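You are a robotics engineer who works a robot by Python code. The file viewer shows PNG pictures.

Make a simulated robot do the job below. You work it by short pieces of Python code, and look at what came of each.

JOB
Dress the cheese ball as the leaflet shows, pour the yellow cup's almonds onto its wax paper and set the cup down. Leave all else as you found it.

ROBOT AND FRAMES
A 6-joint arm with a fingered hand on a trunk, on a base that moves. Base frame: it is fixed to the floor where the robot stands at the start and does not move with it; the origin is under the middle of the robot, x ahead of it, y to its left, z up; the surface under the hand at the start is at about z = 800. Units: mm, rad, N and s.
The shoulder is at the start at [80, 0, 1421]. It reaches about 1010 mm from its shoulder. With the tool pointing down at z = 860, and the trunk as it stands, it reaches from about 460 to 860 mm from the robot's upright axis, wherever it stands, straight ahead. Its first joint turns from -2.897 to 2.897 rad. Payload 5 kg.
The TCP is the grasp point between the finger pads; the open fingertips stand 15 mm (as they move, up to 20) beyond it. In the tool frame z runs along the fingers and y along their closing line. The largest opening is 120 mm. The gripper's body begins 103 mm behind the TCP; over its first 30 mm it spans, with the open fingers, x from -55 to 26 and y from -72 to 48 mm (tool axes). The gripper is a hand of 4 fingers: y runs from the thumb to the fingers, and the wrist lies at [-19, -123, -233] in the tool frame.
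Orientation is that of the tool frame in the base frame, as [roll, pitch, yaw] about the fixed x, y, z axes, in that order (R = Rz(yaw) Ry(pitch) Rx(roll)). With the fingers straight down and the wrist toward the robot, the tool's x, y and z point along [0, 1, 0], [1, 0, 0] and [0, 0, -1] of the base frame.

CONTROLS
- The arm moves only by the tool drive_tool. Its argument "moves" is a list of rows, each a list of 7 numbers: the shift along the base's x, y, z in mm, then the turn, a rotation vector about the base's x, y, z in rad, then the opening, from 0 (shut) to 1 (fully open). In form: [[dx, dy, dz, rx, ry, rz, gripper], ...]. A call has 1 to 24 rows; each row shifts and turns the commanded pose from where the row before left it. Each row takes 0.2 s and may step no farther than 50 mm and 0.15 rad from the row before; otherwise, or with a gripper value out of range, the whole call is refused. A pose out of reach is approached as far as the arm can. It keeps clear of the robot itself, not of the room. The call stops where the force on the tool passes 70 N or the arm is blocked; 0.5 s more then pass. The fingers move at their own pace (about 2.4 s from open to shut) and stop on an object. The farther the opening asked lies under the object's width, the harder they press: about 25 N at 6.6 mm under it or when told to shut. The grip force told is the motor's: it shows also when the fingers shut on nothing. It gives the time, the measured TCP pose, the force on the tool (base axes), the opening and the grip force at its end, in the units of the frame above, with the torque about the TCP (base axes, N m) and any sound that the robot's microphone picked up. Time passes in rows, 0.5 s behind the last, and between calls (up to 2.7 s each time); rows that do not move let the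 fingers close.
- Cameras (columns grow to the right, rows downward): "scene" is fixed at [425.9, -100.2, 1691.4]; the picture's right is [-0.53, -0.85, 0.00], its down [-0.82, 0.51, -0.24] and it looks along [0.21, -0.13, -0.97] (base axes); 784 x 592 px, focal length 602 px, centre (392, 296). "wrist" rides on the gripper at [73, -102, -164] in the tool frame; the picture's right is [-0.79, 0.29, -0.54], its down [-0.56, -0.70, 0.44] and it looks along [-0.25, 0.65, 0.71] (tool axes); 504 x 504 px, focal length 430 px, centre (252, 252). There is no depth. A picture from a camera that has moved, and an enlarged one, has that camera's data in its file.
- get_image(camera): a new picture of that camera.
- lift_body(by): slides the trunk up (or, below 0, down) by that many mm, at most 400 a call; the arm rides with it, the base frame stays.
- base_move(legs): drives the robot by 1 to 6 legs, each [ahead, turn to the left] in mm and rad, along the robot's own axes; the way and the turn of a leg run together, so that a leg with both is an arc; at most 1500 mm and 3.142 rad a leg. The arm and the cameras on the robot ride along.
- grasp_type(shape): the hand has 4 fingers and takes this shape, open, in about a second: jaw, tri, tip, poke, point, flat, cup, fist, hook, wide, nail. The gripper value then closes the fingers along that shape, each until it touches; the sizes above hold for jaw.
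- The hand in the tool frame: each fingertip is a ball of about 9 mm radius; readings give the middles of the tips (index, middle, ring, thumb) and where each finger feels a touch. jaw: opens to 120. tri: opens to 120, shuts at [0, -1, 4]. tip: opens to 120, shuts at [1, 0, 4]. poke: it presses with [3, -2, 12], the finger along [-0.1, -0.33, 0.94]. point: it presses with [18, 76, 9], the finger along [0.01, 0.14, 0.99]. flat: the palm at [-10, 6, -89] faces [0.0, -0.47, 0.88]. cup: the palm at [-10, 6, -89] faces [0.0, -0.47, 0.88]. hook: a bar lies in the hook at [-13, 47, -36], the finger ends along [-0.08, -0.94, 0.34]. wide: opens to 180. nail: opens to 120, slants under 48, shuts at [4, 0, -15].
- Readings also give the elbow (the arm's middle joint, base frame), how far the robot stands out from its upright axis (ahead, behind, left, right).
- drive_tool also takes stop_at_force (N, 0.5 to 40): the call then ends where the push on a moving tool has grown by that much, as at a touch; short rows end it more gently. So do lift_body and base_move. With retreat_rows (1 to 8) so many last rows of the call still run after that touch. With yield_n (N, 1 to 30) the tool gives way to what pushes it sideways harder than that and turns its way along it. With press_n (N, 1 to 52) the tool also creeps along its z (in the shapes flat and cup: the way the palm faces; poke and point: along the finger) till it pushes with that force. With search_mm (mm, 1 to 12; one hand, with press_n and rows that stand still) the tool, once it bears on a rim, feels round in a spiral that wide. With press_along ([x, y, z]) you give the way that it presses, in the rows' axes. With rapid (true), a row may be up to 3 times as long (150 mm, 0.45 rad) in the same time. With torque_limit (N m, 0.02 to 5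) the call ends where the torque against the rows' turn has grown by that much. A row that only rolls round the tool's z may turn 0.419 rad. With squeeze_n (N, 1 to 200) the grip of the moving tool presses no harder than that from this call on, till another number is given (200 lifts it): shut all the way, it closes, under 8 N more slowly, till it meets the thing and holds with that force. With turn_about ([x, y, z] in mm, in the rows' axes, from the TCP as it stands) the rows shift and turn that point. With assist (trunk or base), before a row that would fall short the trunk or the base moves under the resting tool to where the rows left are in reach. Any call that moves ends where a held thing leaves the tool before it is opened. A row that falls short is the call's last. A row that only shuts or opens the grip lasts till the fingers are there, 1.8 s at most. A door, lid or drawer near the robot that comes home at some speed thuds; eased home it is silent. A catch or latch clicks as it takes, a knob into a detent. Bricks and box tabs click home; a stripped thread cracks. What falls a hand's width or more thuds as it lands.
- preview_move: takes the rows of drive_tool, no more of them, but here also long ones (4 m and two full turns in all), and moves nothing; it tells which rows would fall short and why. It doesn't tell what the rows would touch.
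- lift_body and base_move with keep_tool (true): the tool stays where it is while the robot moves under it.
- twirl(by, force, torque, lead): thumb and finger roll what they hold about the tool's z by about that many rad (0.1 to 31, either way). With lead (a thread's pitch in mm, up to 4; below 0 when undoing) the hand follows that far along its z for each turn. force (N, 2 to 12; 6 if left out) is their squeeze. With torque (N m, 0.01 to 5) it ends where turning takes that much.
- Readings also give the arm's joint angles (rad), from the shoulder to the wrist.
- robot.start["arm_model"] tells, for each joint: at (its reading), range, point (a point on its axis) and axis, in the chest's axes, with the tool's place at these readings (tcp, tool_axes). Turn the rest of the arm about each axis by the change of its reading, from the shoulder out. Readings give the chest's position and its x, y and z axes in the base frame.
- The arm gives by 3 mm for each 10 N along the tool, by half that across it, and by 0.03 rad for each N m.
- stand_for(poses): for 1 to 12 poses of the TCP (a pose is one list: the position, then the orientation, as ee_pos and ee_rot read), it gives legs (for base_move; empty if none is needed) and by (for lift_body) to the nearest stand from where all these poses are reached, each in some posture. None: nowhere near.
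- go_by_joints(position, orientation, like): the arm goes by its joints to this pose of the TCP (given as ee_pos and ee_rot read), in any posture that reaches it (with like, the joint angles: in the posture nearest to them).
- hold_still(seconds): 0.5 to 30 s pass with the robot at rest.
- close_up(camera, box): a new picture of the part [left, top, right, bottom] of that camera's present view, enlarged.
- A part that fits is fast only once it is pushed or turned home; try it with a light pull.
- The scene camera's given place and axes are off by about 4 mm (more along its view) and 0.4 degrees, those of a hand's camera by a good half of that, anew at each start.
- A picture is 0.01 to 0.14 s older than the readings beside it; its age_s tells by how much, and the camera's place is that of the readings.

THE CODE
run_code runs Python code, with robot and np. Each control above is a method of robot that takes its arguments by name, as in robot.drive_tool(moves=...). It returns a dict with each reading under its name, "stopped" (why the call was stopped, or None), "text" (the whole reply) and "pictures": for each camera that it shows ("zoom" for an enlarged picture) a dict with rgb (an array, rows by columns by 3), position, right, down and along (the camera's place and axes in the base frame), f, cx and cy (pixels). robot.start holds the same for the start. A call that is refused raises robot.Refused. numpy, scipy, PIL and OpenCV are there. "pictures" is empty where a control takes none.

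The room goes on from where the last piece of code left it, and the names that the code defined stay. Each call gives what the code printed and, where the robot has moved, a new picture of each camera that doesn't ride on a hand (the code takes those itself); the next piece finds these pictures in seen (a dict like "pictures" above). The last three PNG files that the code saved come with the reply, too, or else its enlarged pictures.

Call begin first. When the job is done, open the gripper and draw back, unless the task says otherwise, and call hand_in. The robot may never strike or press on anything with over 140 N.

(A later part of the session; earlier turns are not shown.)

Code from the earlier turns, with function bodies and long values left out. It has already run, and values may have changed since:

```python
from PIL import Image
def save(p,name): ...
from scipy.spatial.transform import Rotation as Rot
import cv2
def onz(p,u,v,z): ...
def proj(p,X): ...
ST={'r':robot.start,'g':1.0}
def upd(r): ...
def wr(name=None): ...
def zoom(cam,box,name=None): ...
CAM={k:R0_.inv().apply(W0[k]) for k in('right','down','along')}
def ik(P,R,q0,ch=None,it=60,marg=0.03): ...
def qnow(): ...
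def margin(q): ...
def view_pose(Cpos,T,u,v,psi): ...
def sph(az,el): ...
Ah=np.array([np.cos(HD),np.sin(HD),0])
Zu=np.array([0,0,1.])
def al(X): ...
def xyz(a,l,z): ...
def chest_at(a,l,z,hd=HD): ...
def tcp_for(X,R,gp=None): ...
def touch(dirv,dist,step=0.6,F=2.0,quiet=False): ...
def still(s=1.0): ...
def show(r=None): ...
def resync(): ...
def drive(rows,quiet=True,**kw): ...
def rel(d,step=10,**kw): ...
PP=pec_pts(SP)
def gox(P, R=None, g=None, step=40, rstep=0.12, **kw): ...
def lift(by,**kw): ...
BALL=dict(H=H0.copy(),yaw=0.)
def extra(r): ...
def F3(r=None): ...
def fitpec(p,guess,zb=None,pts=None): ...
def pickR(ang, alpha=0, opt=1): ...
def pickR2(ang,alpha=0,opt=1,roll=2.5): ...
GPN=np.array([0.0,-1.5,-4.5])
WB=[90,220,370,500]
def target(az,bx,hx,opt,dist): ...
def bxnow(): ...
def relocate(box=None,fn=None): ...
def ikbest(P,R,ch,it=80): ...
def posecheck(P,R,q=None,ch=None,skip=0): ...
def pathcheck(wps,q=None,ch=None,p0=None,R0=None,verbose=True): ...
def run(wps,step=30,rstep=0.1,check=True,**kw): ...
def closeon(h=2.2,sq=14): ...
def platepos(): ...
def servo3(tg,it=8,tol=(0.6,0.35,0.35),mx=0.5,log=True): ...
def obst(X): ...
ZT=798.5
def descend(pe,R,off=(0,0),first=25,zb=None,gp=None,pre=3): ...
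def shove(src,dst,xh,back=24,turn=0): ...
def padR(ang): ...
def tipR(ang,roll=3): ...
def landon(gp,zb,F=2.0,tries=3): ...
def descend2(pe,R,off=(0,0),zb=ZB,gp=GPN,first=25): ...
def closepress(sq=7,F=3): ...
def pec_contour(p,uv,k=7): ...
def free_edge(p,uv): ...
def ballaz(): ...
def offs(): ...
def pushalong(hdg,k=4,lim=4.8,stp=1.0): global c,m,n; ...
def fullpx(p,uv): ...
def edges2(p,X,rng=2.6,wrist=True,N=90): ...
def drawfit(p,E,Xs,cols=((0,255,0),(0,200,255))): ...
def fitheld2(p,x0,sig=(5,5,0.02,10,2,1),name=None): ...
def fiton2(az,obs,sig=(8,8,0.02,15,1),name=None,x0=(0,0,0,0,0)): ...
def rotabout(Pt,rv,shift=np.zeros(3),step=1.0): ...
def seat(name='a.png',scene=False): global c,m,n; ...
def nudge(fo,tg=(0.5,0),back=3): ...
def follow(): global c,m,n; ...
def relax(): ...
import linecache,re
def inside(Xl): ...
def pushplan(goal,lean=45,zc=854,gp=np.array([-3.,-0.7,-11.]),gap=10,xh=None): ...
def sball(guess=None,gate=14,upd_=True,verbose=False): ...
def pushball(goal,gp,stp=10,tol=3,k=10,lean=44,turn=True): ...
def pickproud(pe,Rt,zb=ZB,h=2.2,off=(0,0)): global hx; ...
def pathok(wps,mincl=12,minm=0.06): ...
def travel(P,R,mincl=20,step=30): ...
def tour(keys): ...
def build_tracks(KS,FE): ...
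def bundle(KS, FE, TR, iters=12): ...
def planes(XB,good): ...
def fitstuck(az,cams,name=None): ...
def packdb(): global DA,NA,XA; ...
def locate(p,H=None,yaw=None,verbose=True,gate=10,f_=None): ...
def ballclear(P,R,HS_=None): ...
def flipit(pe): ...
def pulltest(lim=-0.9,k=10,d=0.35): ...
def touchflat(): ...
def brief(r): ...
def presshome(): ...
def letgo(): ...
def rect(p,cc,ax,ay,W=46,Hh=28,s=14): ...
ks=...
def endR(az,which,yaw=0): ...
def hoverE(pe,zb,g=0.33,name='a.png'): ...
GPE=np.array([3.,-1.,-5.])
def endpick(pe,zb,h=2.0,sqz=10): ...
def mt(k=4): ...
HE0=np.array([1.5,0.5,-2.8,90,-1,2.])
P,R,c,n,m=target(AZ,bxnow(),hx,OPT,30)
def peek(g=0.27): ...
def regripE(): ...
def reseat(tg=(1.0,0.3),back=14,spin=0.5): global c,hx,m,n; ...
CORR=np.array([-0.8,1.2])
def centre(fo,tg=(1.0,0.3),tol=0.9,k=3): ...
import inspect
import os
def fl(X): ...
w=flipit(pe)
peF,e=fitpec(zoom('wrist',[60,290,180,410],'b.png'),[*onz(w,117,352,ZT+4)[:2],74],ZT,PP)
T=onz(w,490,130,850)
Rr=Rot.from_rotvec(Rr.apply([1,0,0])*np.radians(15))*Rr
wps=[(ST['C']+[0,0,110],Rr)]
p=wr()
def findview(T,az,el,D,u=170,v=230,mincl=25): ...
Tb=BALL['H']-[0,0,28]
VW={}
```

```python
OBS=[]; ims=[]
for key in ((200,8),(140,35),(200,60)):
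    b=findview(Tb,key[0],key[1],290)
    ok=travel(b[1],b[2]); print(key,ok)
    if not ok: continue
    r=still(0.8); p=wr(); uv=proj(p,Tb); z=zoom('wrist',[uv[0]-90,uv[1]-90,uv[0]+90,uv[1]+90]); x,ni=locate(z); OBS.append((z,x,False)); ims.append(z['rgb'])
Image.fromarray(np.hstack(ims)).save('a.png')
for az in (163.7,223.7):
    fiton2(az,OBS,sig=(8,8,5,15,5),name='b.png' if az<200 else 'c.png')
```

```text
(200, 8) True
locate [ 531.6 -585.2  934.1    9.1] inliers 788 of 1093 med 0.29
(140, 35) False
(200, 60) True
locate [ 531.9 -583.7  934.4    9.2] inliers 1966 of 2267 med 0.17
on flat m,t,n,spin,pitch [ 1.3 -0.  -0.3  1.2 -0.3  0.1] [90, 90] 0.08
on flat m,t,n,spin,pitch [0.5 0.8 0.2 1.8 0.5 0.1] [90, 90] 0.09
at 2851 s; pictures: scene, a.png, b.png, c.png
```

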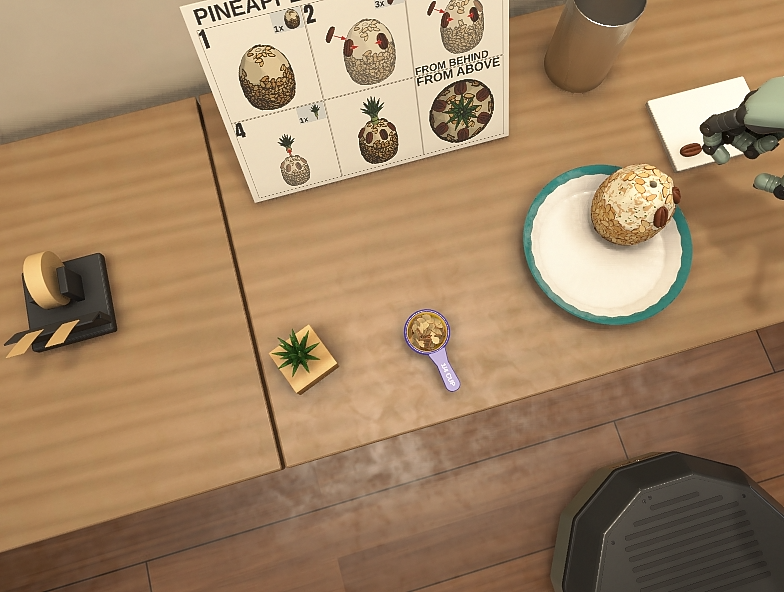

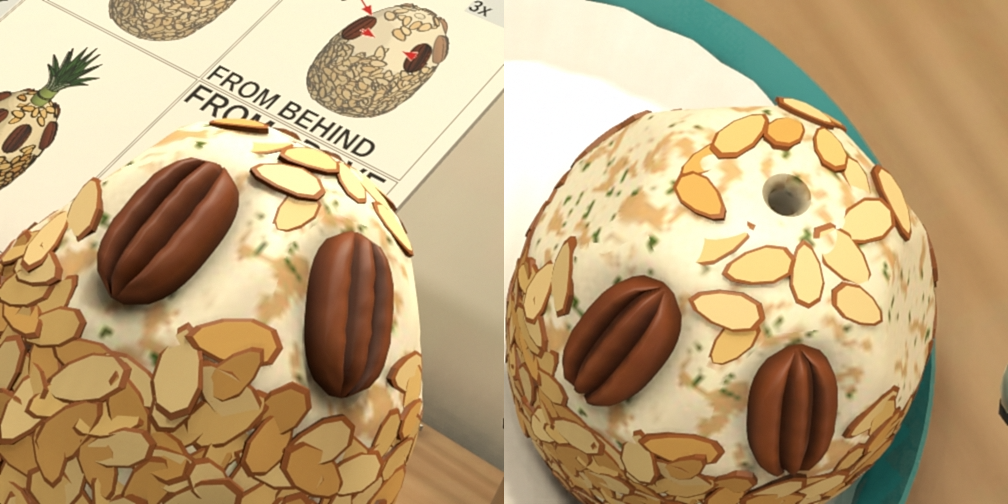

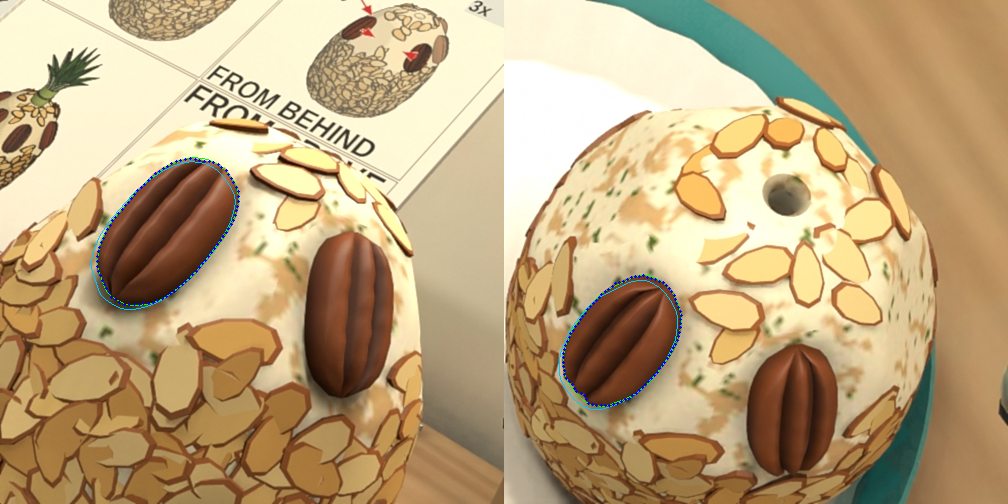

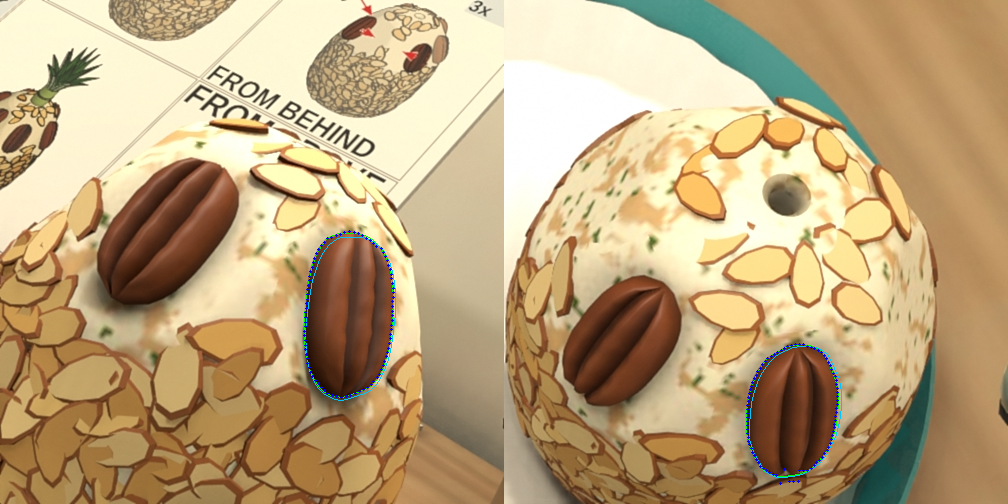

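```python
print(al([*peF[:2],0]), qnow().round(2))
for hd_ in (peF[2]+90,peF[2]-90):
    R=pickR2(hd_,1,-1,2.0); P=tcp_for([peF[0],peF[1],ZT],R,GPE)
    for (a_,l_,z_) in ((-50,-561,1400),(-50,-561,1500),(20,-561,1400),(-50,-800,1400),(-100,-1000,1400),(0,-1000,1400),(0,-400,1400)):
        try:
            ch=chest_at(a_,l_,z_)
        except Exception as ex:
            print(ex); break
        o=ikbest(P,R,ch)
        print(round(hd_),(a_,l_,z_),o)
```

```text
[ 509.735 -745.172    0.   ] [ 0.06  0.57  0.    1.53  0.38 -1.72 -0.4 ]
166 (-50, -561, 1400) [ 0.549  0.606  0.     0.885  0.571 -1.872 -2.086]
166 (-50, -561, 1500) None
166 (20, -561, 1400) None
166 (-50, -800, 1400) [ 0.144  0.345  0.     1.314  0.68  -1.767 -1.645]
166 (-100, -1000, 1400) [-0.221  0.519  0.     1.036  0.676 -1.457 -1.427]
166 (0, -1000, 1400) [-0.267  0.244  0.     1.462  0.664 -1.547 -1.297]
166 (0, -400, 1400) None
-14 (-50, -561, 1400) [ 0.123  0.178  0.     1.551 -0.667 -1.581  1.358]
-14 (-50, -561, 1500) [ 0.123  0.206  0.     1.218 -0.689 -1.342  1.55 ]
-14 (20, -561, 1400) [ 0.145  0.007  0.     1.76  -0.664 -1.597  1.317]
-14 (-50, -800, 1400) [-0.388  0.26   0.     1.439 -0.674 -1.876  1.776]
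-14 (-100, -1000, 1400) [-0.656  0.739  0.     0.637 -0.56  -1.769  2.194]
-14 (0, -1000, 1400) None
-14 (0, -400, 1400) [ 0.497  0.182  0.     1.546 -0.578 -1.362  1.057]
at 2851 s; pictures: none, as the robot has not moved
```

```python
pe=np.array([peF[0],peF[1],peF[2]])   # hoverE uses heading pe[2]-90
R=pickR(pe[2]-90); P=tcp_for([pe[0],pe[1],ZT+42],R,GPN)+R.apply([-26,-4,0])
wps=[(ST['C']-Ah*60+[0,0,20],None),(xyz(500,-650,960),pickR(30)),(P+[0,0,60],R)]
run(wps,step=25)
pe=hoverE(pe,ZT,name='b.png')
z2=endpick(pe,ZT)
```

```text
wp [ 421. -643.  991.] ok True margin 0.15 minJ2 0.46 jump 0.09 (62, 'iDIP', 'ball') [ 0.06  0.46  0.    1.78  0.39 -1.86 -0.35]
 wp [ 297. -764.  960.] ok True margin 0.16 minJ2 0.11 jump 0.07 (88, 'iDIP', 'pec223') [ 0.06  0.11  0.    2.17 -0.41 -1.75  0.52]
 wp [ 255. -850.  896.] ok True margin 0.16 minJ2 0.11 jump 0.08 (109, 'iDIP', 'table') [ 0.15  0.19  0.    1.86 -0.66 -1.84  1.14]
 wp [ 255. -850.  841.] ok True margin 0.20 minJ2 0.15 jump 0.04 (54, 'iDIP', 'table') [ 0.15  0.15  0.    1.75 -0.64 -1.72  1.23]
 wp [ 255. -850.  836.] ok True margin 0.30 minJ2 0.14 jump 0.01 (49, 'iDIP', 'table') [ 0.15  0.14  0.    1.73 -0.64 -1.71  1.24]
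pecan [ 279.132 -862.518   76.948] 0.16353070179353107
[276.4, -861.9, 794.9] F [-0.08, -0.02, 0.64] op 38.6 gf 0.0 (array([  3. ,  28.8, -14. ]), array([  2.8, -29.6, -15.6])) touch [None, None, None, [2.7, -30.6, -6.0]] None
[276.3, -862.0, 794.6] F [-0.02, -0.15, 0.2] op 38.4 gf 0.1 (array([  3. ,  28.8, -14. ]), array([  2.8, -29.6, -15.6])) touch [None, None, None, [2.4, -29.9, -6.0]] None
[276.4, -862.0, 794.5] F [-0.1, -0.35, 0.66] op 39.1 gf 0.1 (array([  3.7,  29.1, -13.4]), array([  2.8, -29.6, -15.6])) touch [None, None, None, [3.8, -30.5, -5.7]] None
tool point z 799.5074295457355
[276.1, -863.5, 796.4] F [0.32, -0.16, 1.52] op 27.3 gf 6.9 (array([  3.9,  23.1, -13.8]), array([  4.4, -24.6, -16.1])) touch [[-1.6, 16.7, -7.1], None, None, [0.6, -18.4, -5.7]] None
[276.2, -863.4, 796.3] F [0.1, 0.7, 0.6] op 26.7 gf 9.8 (array([  3.9,  23.1, -13.8]), array([  2.9, -25.5, -15.9])) touch [[-1.0, 17.4, -7.2], None, None, [0.2, -18.1, -7.0]] None
[276.2, -863.3, 806.4] F [-0.07, 0.18, -0.09] op 26.7 gf 10.3 (array([  3.9,  23.1, -13.8]), array([  2.9, -25.5, -15.9])) touch [[-1.7, 16.8, -6.9], None, None, [0.7, -17.6, -6.5]] None
at 2880 s; pictures: scene, b.png, a.png
```

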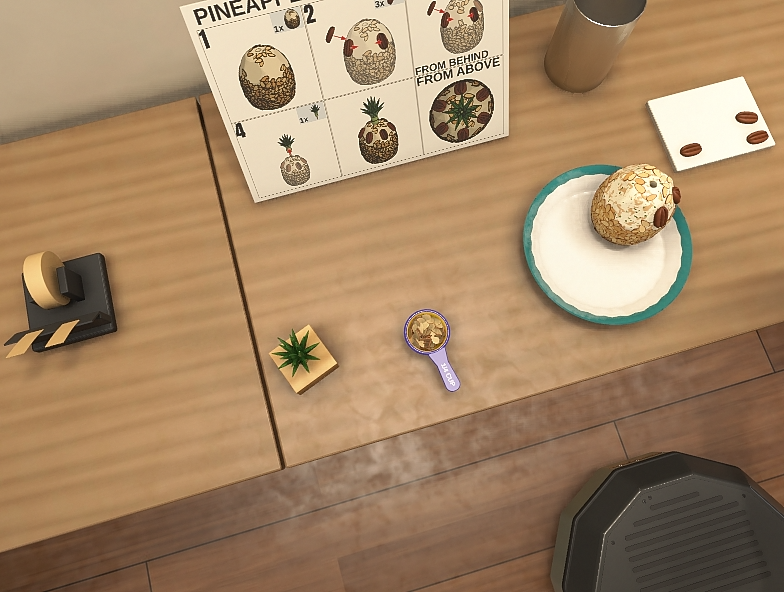

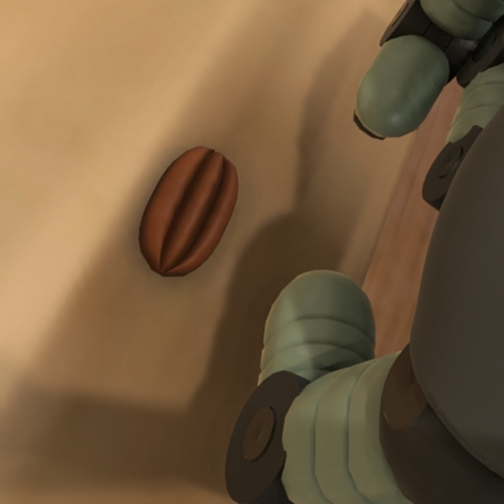

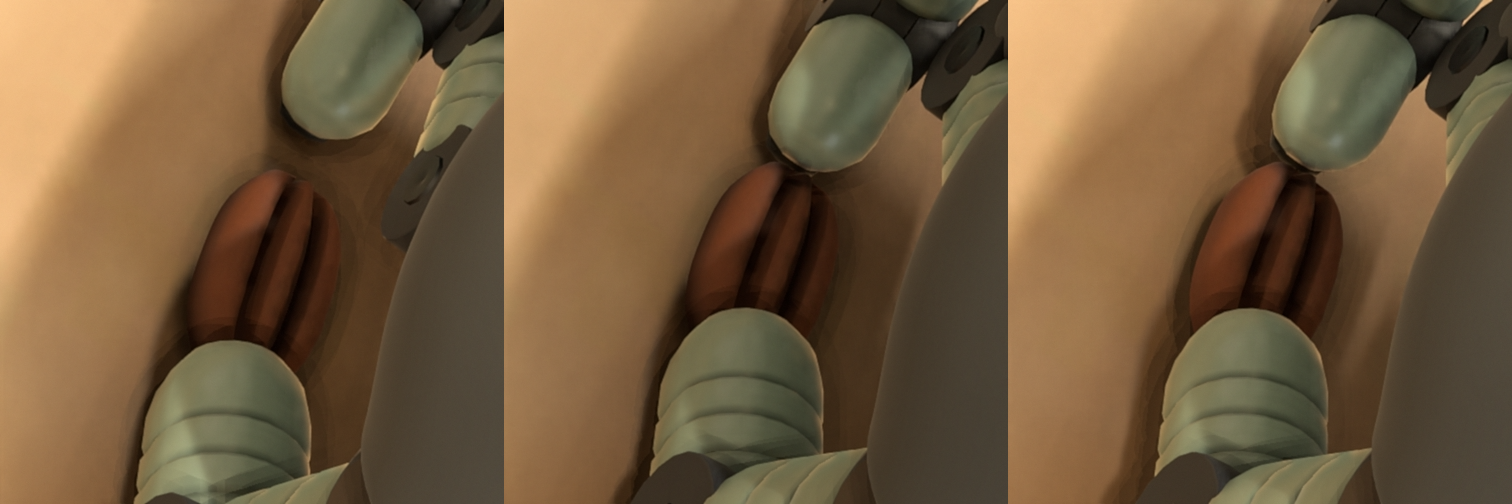

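```python
def repinch(dx,zb=ZT,h=2.0,sqz=10,g=0.31):
    r=touch([0,0,-1],13,step=0.6,F=1.8,quiet=True); r=still(0.5)
    r=drive([[0,0,0,0,0,0,g]]*4); r=rel([0,0,2],step=2); xv=ST['CR'].apply([1,0,0]); xv[2]=0; r=rel(xv*dx,step=1.5); r=still(0.5)
    r=touch([0,0,-1],7,step=0.4,F=2.0,quiet=True); r=still(0.5); tz=landon(GPE,zb-1.5)
    z1,z2=closeon(h,sqz); Image.fromarray(np.hstack([z1['rgb'],z2['rgb']])).save('a.png'); return z2
z2=repinch(-3.8)
hx=fitheld2(z2,np.r_[3,HE0[1:]],name='b.png')
```

```text
tool point z 798.3051049673026
[271.9, -860.5, 796.9] F [-0.13, 0.08, 0.09] op 26.3 gf 6.8 (array([  4.1,  22.1, -14.4]), array([  3.1, -25.2, -16.4])) touch [[4.0, 16.6, -5.4], None, None, [6.0, -18.4, -5.2]] None
[271.9, -860.5, 797.0] F [-0.08, 0.53, 0.57] op 25.9 gf 9.9 (array([  4.1,  22.1, -14.4]), array([  3.1, -25.2, -16.4])) touch [[4.4, 17.1, -6.4], None, None, [5.9, -18.0, -5.9]] None
[272.3, -860.6, 805.7] F [0.02, -0.28, 0.12] op 25.9 gf 10.2 (array([  4.1,  22.1, -14.4]), array([  2.3, -23.8, -15.3])) touch [[3.6, 17.6, -6.1], None, None, [5.3, -18.1, -6.0]] None
held [ 7.06  2.52 -2.8  90.6  -0.97  2.02  0.19] 29 0.07
at 2898 s; pictures: scene, a.png, b.png
```

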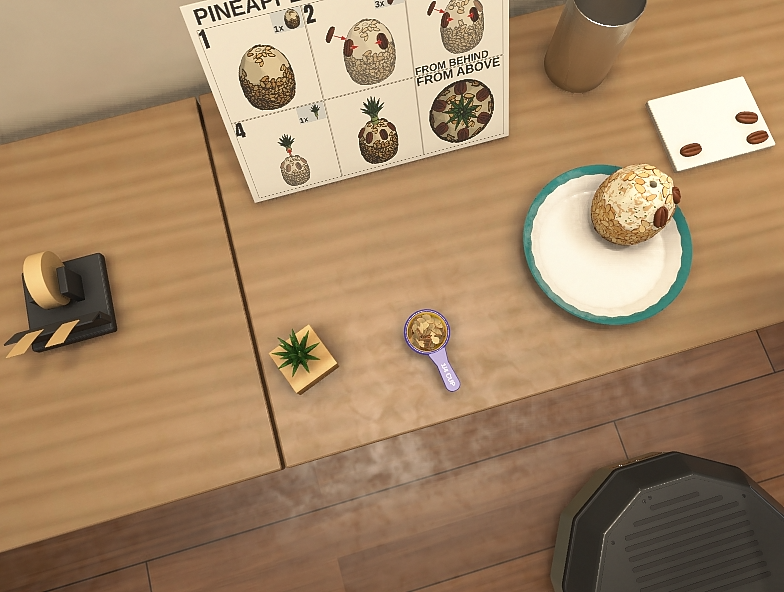

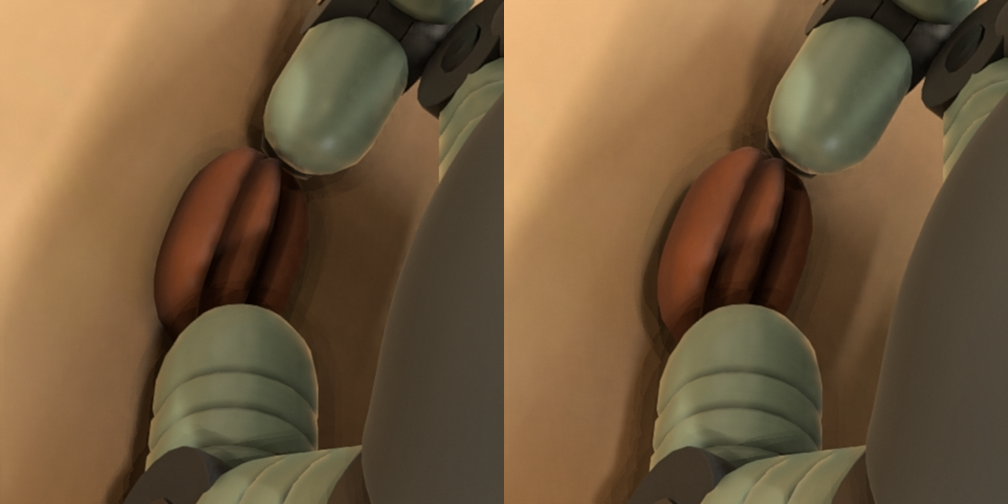

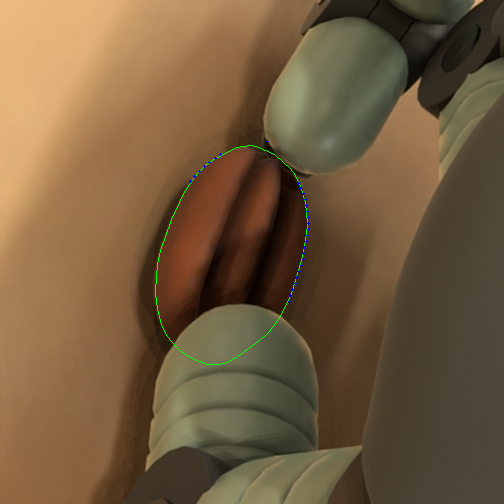

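```python
MODE='end'; AZ=103.7; OPT=-1
def goflat103():
    global c,n,m
    run([(ST['C']+[0,0,60],None),(xyz(540,-640,880),pickR(40)),(xyz(520,-470,900),pickR(95,5,1)),(xyz(560,-260,915),pickR(130,15,1))],step=20,rstep=0.09); show()
    r=upd(robot.base_move(legs=[[16-al(list(ST['r']['robot x, y, heading'][:2])+[0])[0],0]],keep_tool=True)); resync(); print(al(list(r['robot x, y, heading'][:2])+[0]))
    lift(1500-ST['r']['chest position'][2],keep_tool=True); show()
    P,R,c,n,m=target(AZ,bxnow(),hx,OPT,60)
    wps=[(P+[0,0,10]+sph(113,0)*25,R),(P,R)]
    run(wps,step=15,rstep=0.08); r=still(0.5); show()
goflat103(); p=wr('a.png')
```

```text
wp [ 272. -861.  866.] ok True margin 0.28 minJ2 0.17 jump 0.05 (38, 'tIP', 'table') [ 0.14  0.19  0.    1.75 -0.67 -1.73  1.2 ]
 wp [ 339. -766.  880.] ok True margin 0.31 minJ2 0.09 jump 0.08 (80, 'tIP', 'table') [ 0.08  0.09  0.    1.94 -0.3  -1.45  0.46]
 wp [ 367. -597.  900.] ok True margin 0.52 minJ2 0.04 jump 0.07 (58, 'iDIP', 'pec163') [-0.12  0.06  0.    2.04  0.08 -1.45 -0.26]
 wp [ 465. -407.  915.] ok True margin 0.55 minJ2 0.08 jump 0.05 (50, 'iDIP', 'ball') [-0.47  0.31  0.    1.74  0.11 -1.37 -0.58]
[465.8, -407.1, 917.1] F [0.7, 1.2, -0.4] op 25.9 gf 10.1 (array([  4.1,  22.1, -14.4]), array([  3.6, -24.8, -16.3])) touch [[4.4, 17.1, -5.9], None, None, [5.2, -18.3, -6.0]] None
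[  15.476 -558.505    0.   ]
chest z 1498.4 None
[463.5, -407.2, 917.1] F [0.3, 0.3, -0.1] op 25.9 gf 9.8 (array([  4.1,  22.1, -14.4]), array([  3.6, -24.8, -16.3])) touch [[3.7, 17.0, -5.8], None, None, [5.3, -18.7, -5.9]] None
 wp [ 494. -477.  947.] ok True margin 0.28 minJ2 0.15 jump 0.08 (76, 'iDIP', 'plate') [-0.67  0.5   0.    1.22 -0.37 -1.73 -1.64]
 wp [ 504. -500.  937.] ok True margin 0.30 minJ2 0.50 jump 0.02 (67, 'iDIP', 'ball') [-0.63  0.51  0.    1.19 -0.37 -1.68 -1.67]
[503.7, -500.6, 936.5] F [-0.05, -0.27, 0.07] op 25.5 gf 10.3 (array([  3.9,  21. , -15. ]), array([  3.1, -24.1, -15. ])) touch [[4.0, 15.9, -5.8], None, None, [4.7, -19.0, -6.5]] None
at 2916 s; pictures: scene, a.png
```

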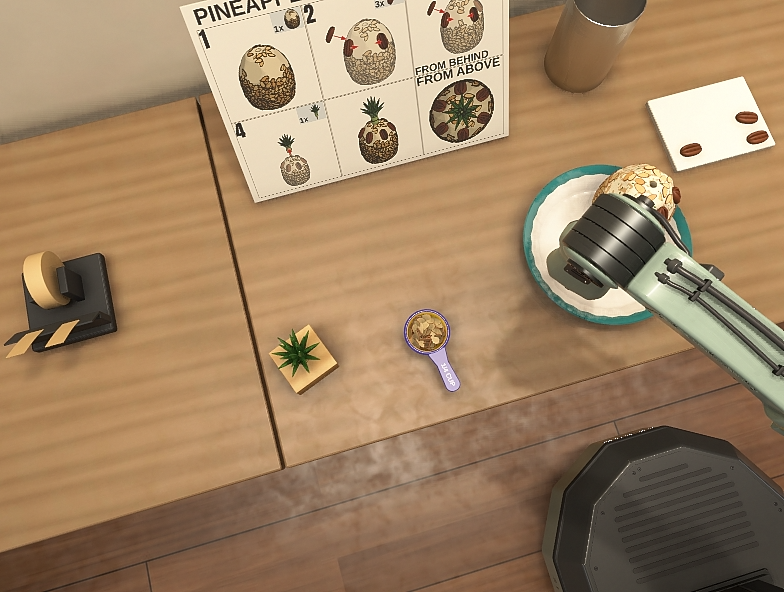

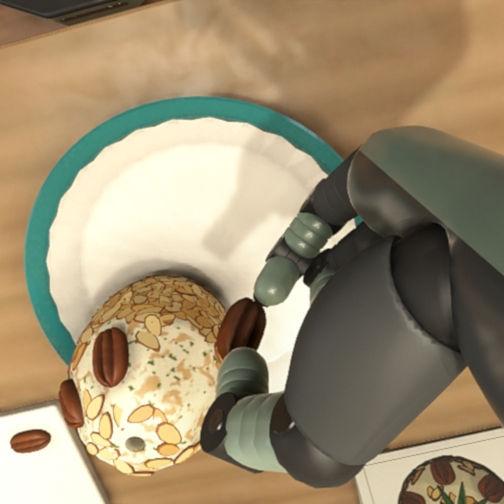

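```python
def closein(tg=(1.0,0.3),d0=16):
    global hx,c,n,m
    z,x=relocate(); P,R,c,n,m=target(AZ,x,hx,OPT,d0); r=gox(P,R,step=8); r=still(0.5)
    hx=fitheld2(zoom('wrist',[170,250,330,410]),np.r_[hx[:2],HE0[2],hx[3],HE0[4:]],name='b.png')
    t=np.cross(n,m)
    for dist in (6,3):
        z,x=relocate(); P,R,c,n,m=target(AZ,x,hx,OPT,dist); r=gox(P+(tg[0]+CORR[0])*m+(tg[1]+CORR[1])*t,R,step=2); r=still(0.5)
    for i in range(4):
        r=touch(-n,7,step=0.35,F=1.5,quiet=True); r=still(0.8)
        if F3()[0]>0.5: break
    print('touch',F3()); return seat()
fo=closein(); fo=centre(fo,tg=(1.0,0.4)); show()
```

```text
locate [ 530.3 -582.3  931.6    9. ] inliers 2036 of 2261 med 0.24
held [ 6.07 -0.62 -2.8  93.19 -1.29  2.26  0.14] 61 0.11
locate [ 531.  -584.2  932.6    9.1] inliers 1864 of 2195 med 0.25
locate [ 528.9 -583.9  932.2    9.1] inliers 1879 of 2182 med 0.23
touch [ 0.66  0.2  -0.31]
locate [ 529.8 -583.7  931.7    9.4] inliers 1834 of 2157 med 0.24
on flat m,t,n,spin,pitch [-0.4 -0.9 -0.   2.  -0.1  0.1] [52] 0.06
touch [0.51 0.14 0.02]
locate [ 530.3 -583.1  931.1    9.4] inliers 1841 of 2201 med 0.23
on flat m,t,n,spin,pitch [ 0.3  0.2 -0.   0.5 -0.   0.1] [50] 0.06
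[522.7, -549.0, 902.7] F [-0.13, 0.35, 0.38] op 25.7 gf 9.9 (array([  4. ,  21.2, -14.5]), array([  2.8, -24. , -16.3])) touch [[4.7, 17.0, -5.5], None, None, [4.6, -17.4, -6.1]] None
at 2936 s; pictures: scene, b.png, a.png
```

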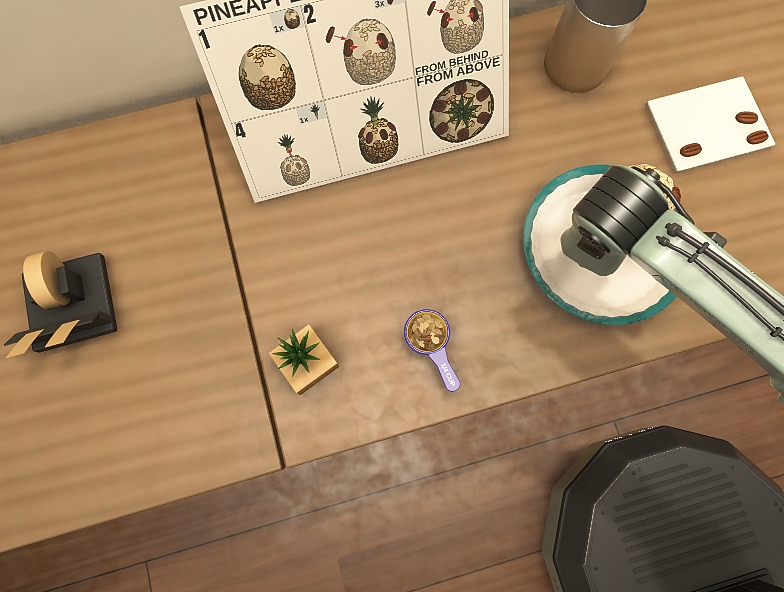

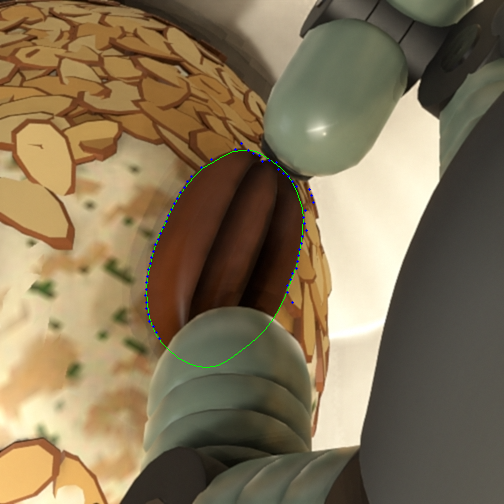

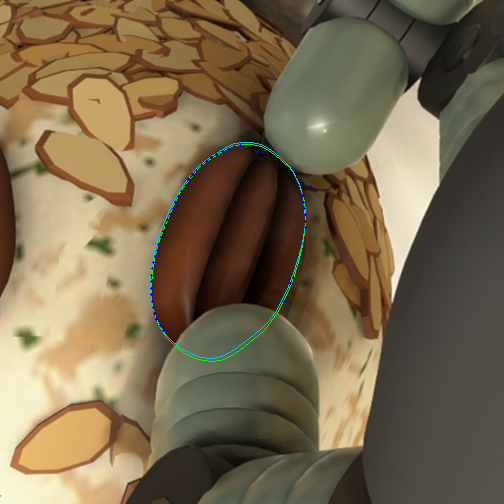

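```python
zref1=zoom('wrist',[205,285,289,369])
for F_ in (3,5,7.2):
    f3=servo3((F_,0.0,0),it=8,tol=(0.6,0.6,0.6),mx=0.6,log=False); r=still(4); print(F_,F3(),r['opening'],extra(r))
fo=seat()
print(pulltest(k=7))
```

```text
3 [ 3.45 -0.05  0.31] 25.8 []
5 [ 5.11 -0.69  0.58] 26.2 []
7.2 [6.57 0.71 0.14] 26.3 []
locate [ 530.  -583.8  932.5    9. ] inliers 1849 of 2158 med 0.24
on flat m,t,n,spin,pitch [ 0.4  0.1 -0.   0.5 -0.1  0. ] [49] 0.05
unloaded [ 0.47  0.09 -0.15]
   pull 0.35 [ 0.61  0.08 -0.26] 25.5 -5.358365879891961
   pull 0.70 [ 0.62 -0.2  -0.1 ] 25.5 -5.358365879891961
   pull 1.05 [ 0.14 -0.03  0.06] 25.5 -4.386478689800653
   pull 1.40 [ 0.17 -0.29  0.03] 25.6 -4.386478689800653
   pull 1.75 [-0.02  0.11  0.05] 25.6 -3.120221532213599
   pull 2.10 [-0.04  0.19 -0.05] 25.6 -3.0056259998209005
   pull 2.45 [ 0.54 -0.27  0.19] 25.6 -3.0056259998209005
False
at 2988 s; pictures: scene, a.png
```

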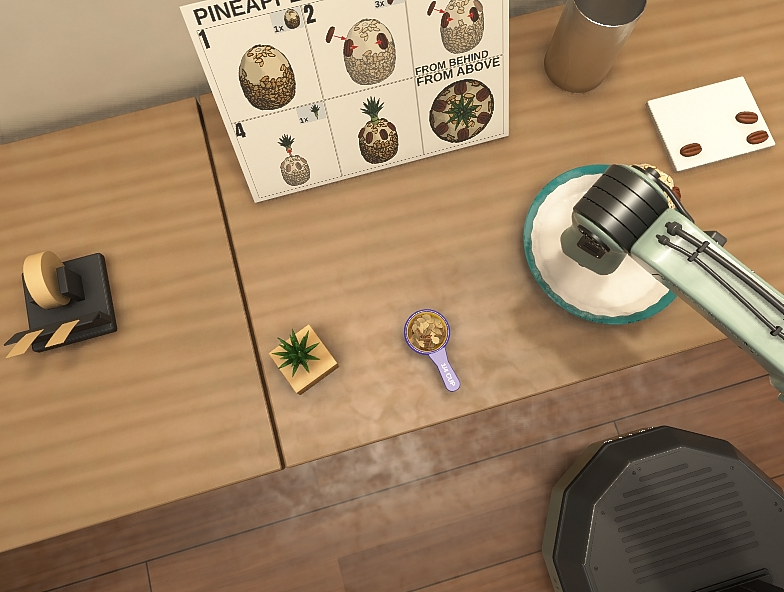

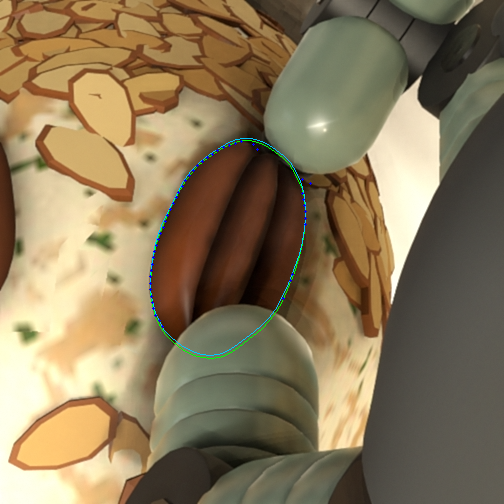

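```python
fs=sorted(os.listdir('pics')); print(len(fs)); print([f for f in fs if f[:4].isdigit() and 2790<int(f[:4])<2842])
save(zref1,'a.png')
```

```text
1810
['2792_zoom.json', '2792_zoom.png', '2793_zoom.json', '2793_zoom.png', '2794_zoom.json', '2794_zoom.png', '2812_zoom.json', '2812_zoom.png', '2813_zoom.json', '2813_zoom.png', '2819_zoom.json', '2819_zoom.png', '2820_zoom.json', '2820_zoom.png', '2823_zoom.json', '2823_zoom.png', '2824_zoom.json', '2824_zoom.png', '2825_scene.json', '2825_scene.png', '2828_zoom.json', '2828_zoom.png', '2829_zoom.json', '2829_zoom.png', '2830_scene.json', '2830_scene.png', '2834_wrist.json', '2834_wrist.png', '2835_scene.json', '2835_scene.png', '2836_zoom.json', '2836_zoom.png', '2837_zoom.json', '2837_zoom.png', '2838_zoom.json', '2838_zoom.png', '2839_zoom.json', '2839_zoom.png']
at 2988 s; pictures: a.png
```

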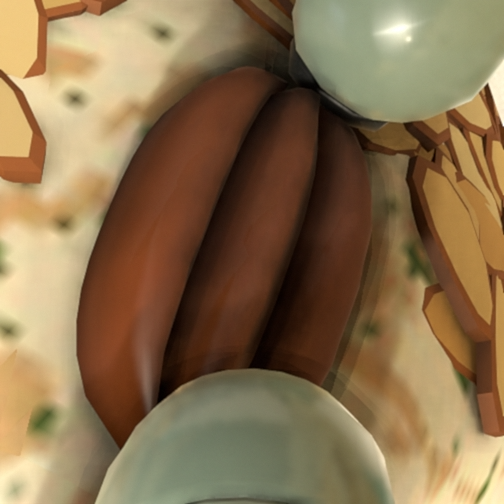

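```python
def enh(im):
    g=im.astype(float)[...,0]; g=cv2.GaussianBlur(g,(0,0),0.8); h=g/(cv2.GaussianBlur(g,(0,0),9)+4); return np.clip((h-0.9)*600+128,0,255).astype(np.uint8)
cur=[f for f in fs if f.endswith('zoom.png')][-3:]; print(cur)
A_=np.array(Image.open('pics/2794_zoom.png').convert('RGB')); B_=np.array(Image.open('pics/'+cur[-1]).convert('RGB'))
crop=lambda im:cv2.resize(im[125:325,135:335],(600,600),interpolation=cv2.INTER_CUBIC)
Image.fromarray(np.vstack([np.hstack([np.clip(crop(A_)*1.8,0,255).astype(np.uint8),np.clip(crop(B_)*1.8,0,255).astype(np.uint8)]),np.dstack([np.hstack([crop(enh(A_)),crop(enh(B_))])]*3)])).save('a.png')
```

```text
['991_zoom.png', '992_zoom.png', '997_zoom.png']
at 2988 s; pictures: a.png
```

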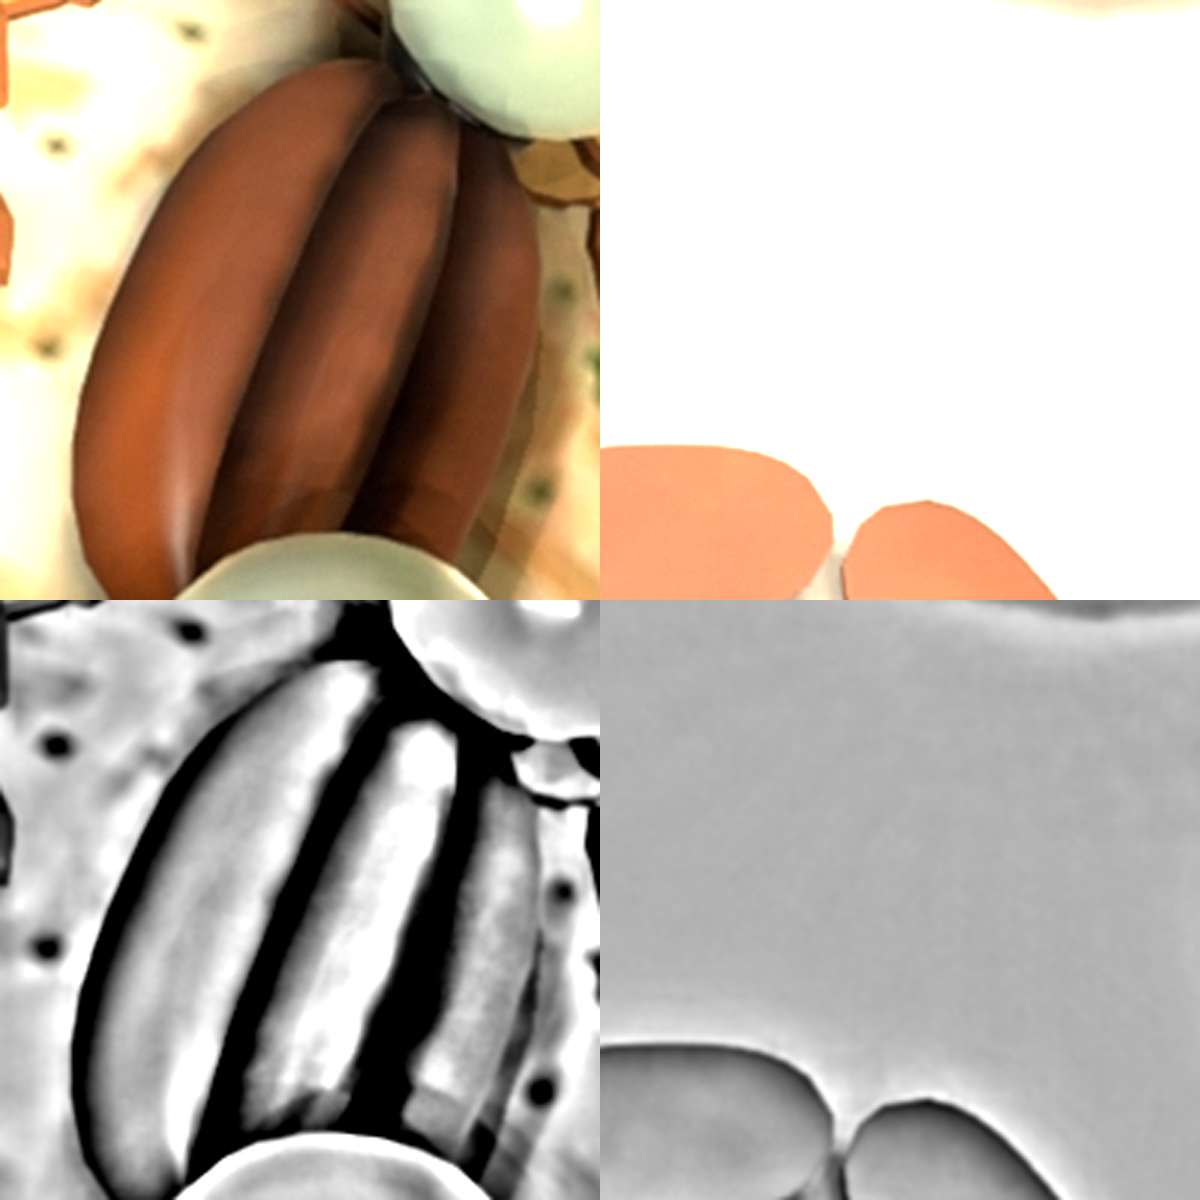

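```python
def lastpics(kind='zoom',k=3):
    L=[f for f in os.listdir('pics') if f.endswith(kind+'.png') and f.split('_')[0].isdigit()]; L.sort(key=lambda f:int(f.split('_')[0])); return L[-k:]
cur=lastpics(); print(cur)
B_=np.array(Image.open('pics/'+cur[-1]).convert('RGB'))
Image.fromarray(np.vstack([np.hstack([np.clip(crop(A_)*1.8,0,255).astype(np.uint8),np.clip(crop(B_)*1.8,0,255).astype(np.uint8)]),np.dstack([np.hstack([crop(enh(A_)),crop(enh(B_))])]*3)])).save('a.png')
```

```text
['3089_zoom.png', '3108_zoom.png', '3109_zoom.png']
at 2988 s; pictures: a.png
```

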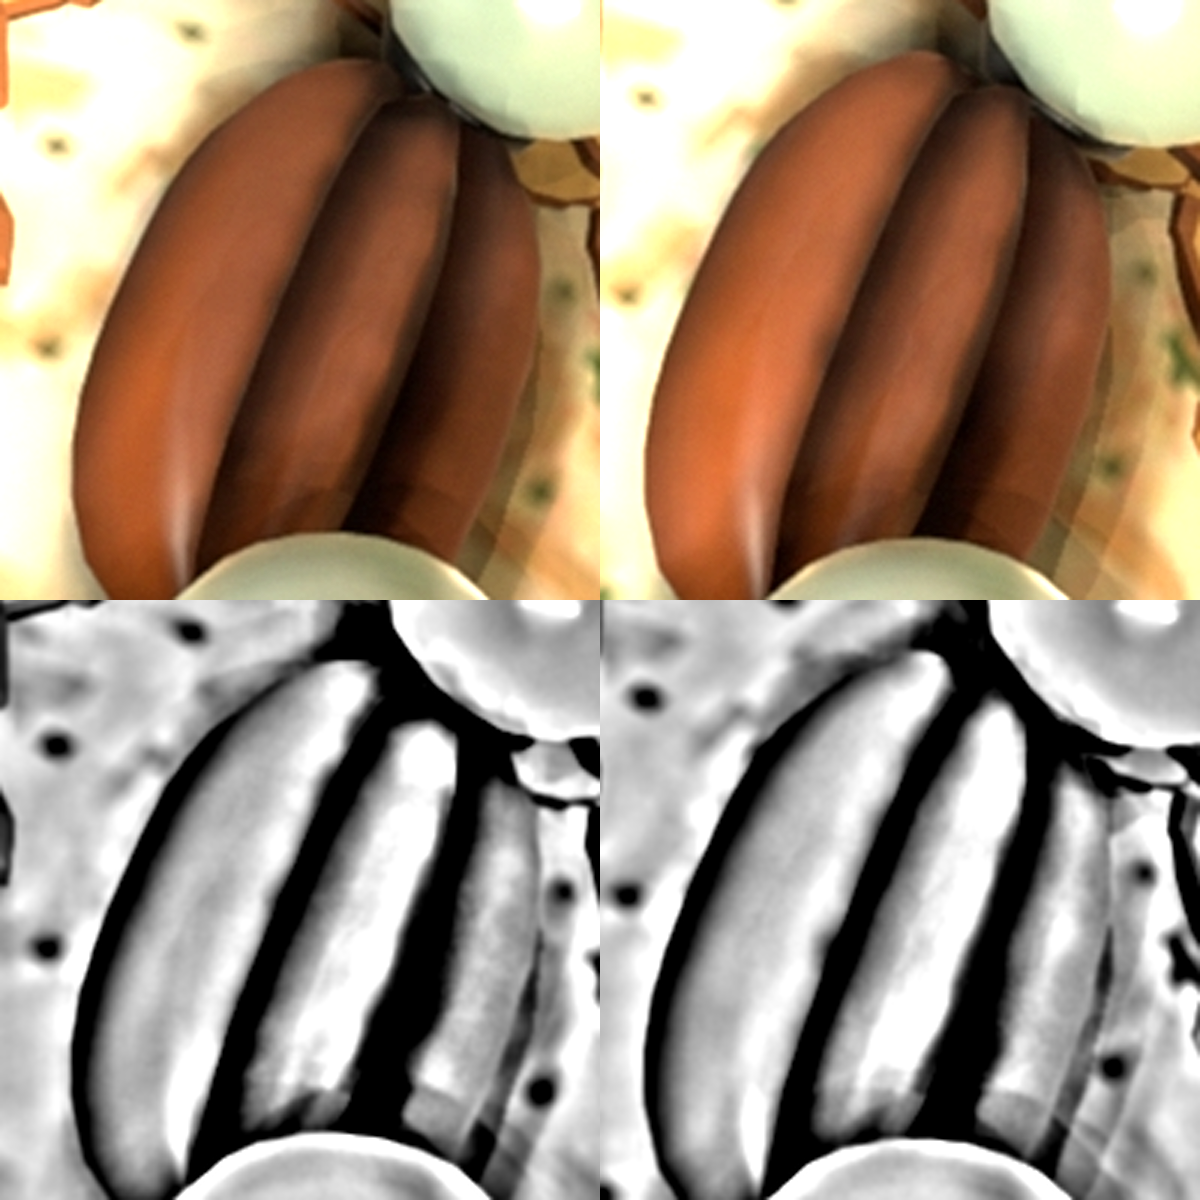

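```python
fo=reseat(tg=(1.3,0.4),back=8); fo=centre(fo,tg=(1.0,0.4))
for F_ in (3,5,7.2):
    f3=servo3((F_,0.0,0),it=8,tol=(0.6,0.6,0.6),mx=0.6,log=False); r=still(3); print(F_,F3(),r['opening'],extra(r))
f3=servo3((4,0,0),it=6,tol=(0.7,0.5,0.5),mx=0.6,log=False); f3=servo3((1.5,0,0),it=8,tol=(0.5,0.4,0.4),mx=0.5,log=False); print(f3)
f0=seat(); relax(); f1=peek(0.27)
```

```text
held [ 6.5   1.64 -2.8  92.11 -1.57  2.38  0.13] 60 0.09
locate [ 531.  -583.9  932.3    9. ] inliers 1930 of 2202 med 0.24
locate [ 530.3 -585.   932.1    9. ] inliers 1836 of 2172 med 0.23
touch [ 0.79 -0.11 -0.02]
locate [ 529.8 -584.2  931.8    8.9] inliers 1878 of 2191 med 0.24
on flat m,t,n,spin,pitch [ 1.4  0.3 -0.   0.6 -0.3  0.1] [53] 0.05
3 [ 2.02 -0.73  0.98] 25.3 []
5 [4.91 0.23 0.16] 25.4 []
7.2 [ 5.32 -0.05  0.06] 25.8 []
[ 1.684 -1.145 -1.678]
locate [ 532.2 -586.6  931.1    8.8] inliers 1861 of 2174 med 0.22
on flat m,t,n,spin,pitch [ 1.8  0.2 -0.  -0.  -0.3  0. ] [50] 0.05
6 [ 2.03 -0.99 -1.24] 25.7 5.8
3 [ 2.04 -0.27 -0.64] 25.9 3.6
1.5 [ 1.27 -0.22 -0.2 ] 27.0 1.1
[526.1, -552.1, 903.6] F [0.25, 0.09, -0.04] op 32.1 gf 0.2 (array([  4.6,  25.1, -14.7]), array([  1.7, -26. , -17.4])) touch None None
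locate [ 531.5 -586.   933.     8.8] inliers 1803 of 2184 med 0.23
on flat m,t,n,spin,pitch [-1.  -0.7  0.   1.3  0.4  0.1] [53] 0.06
at 3062 s; pictures: scene, a.png
```

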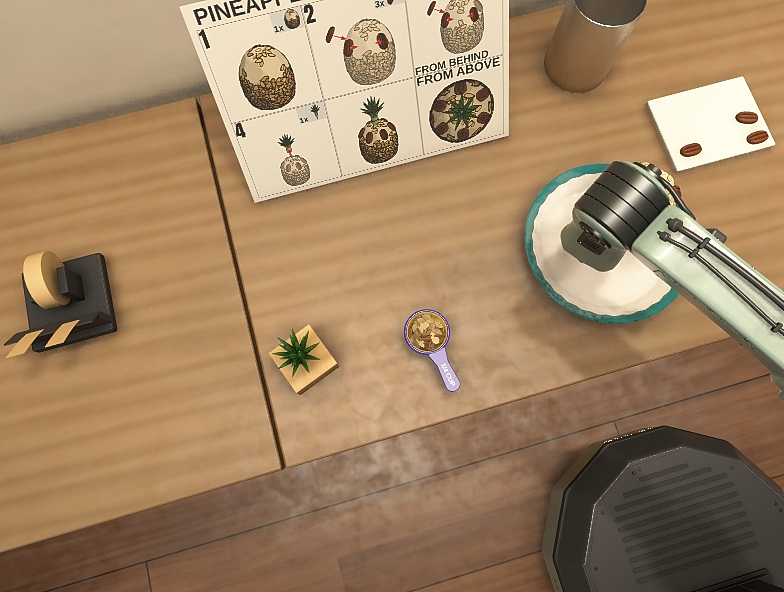

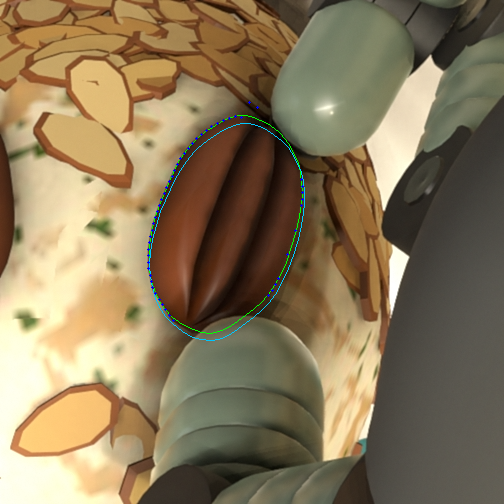

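```python
regripE(); show(); print(platepos())
import linecache
ks=sorted([k for k in linecache.cache if k.startswith('code')],key=lambda k:int(k[4:]))
print(len(ks),ks[:3],ks[-3:])
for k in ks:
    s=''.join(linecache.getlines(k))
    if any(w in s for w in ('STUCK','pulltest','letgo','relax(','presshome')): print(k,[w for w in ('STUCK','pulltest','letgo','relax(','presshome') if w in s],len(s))
```

```text
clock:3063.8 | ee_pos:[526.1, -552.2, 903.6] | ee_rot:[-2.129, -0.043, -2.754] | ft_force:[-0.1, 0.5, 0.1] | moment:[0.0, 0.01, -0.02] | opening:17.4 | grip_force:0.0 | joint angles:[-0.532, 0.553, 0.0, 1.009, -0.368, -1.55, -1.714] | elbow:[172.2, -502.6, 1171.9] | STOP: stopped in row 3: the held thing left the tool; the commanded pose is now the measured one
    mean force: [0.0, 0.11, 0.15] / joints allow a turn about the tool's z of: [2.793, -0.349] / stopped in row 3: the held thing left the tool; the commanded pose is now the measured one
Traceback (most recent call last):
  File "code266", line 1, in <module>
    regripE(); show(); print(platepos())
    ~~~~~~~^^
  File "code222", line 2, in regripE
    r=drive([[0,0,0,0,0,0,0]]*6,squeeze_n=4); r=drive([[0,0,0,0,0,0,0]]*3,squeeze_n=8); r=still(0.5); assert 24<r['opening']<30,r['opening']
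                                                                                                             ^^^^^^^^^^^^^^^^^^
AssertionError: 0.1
at 3066 s; pictures: scene
```

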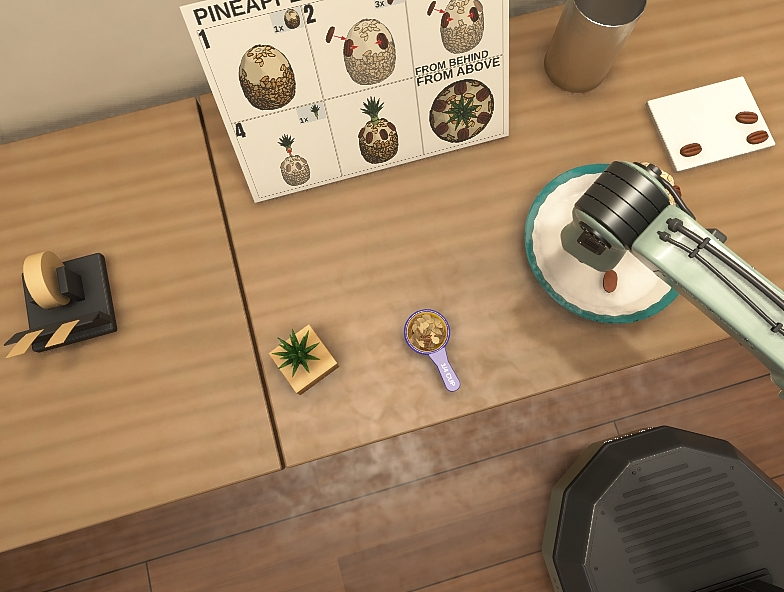

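```python
r=rel(n*25,step=5); r=rel(n*25+Zu*25,step=10); r=still(0.5); print(platepos()); pF=wr()
import linecache
ks=sorted([k for k in linecache.cache if k.startswith('code')],key=lambda k:int(k[4:]))
print(len(ks),ks[:3],ks[-3:])
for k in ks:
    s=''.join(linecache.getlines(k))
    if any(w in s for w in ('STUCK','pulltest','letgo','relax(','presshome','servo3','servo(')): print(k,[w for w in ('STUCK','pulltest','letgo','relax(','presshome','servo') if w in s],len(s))
```

```text
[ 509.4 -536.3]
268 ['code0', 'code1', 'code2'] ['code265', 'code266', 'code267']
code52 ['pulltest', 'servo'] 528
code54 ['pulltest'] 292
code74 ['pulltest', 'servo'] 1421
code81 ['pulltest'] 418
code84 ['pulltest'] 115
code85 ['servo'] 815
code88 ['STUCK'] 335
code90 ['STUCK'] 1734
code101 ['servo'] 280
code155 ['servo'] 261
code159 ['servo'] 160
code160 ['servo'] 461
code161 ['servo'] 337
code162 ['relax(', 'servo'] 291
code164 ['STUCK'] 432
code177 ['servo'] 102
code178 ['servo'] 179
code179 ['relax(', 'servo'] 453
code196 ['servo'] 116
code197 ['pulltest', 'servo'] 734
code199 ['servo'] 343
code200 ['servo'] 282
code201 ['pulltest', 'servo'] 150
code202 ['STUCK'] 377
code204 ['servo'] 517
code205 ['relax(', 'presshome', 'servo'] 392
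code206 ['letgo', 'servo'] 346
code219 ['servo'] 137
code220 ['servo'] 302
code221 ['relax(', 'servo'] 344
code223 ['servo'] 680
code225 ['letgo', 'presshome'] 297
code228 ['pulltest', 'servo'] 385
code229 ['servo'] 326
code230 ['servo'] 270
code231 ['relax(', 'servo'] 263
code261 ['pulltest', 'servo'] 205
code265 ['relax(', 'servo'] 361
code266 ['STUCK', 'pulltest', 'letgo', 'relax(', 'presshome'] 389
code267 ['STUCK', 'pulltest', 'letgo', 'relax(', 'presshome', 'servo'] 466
at 3069 s; pictures: scene, 3198_zoom.png
```

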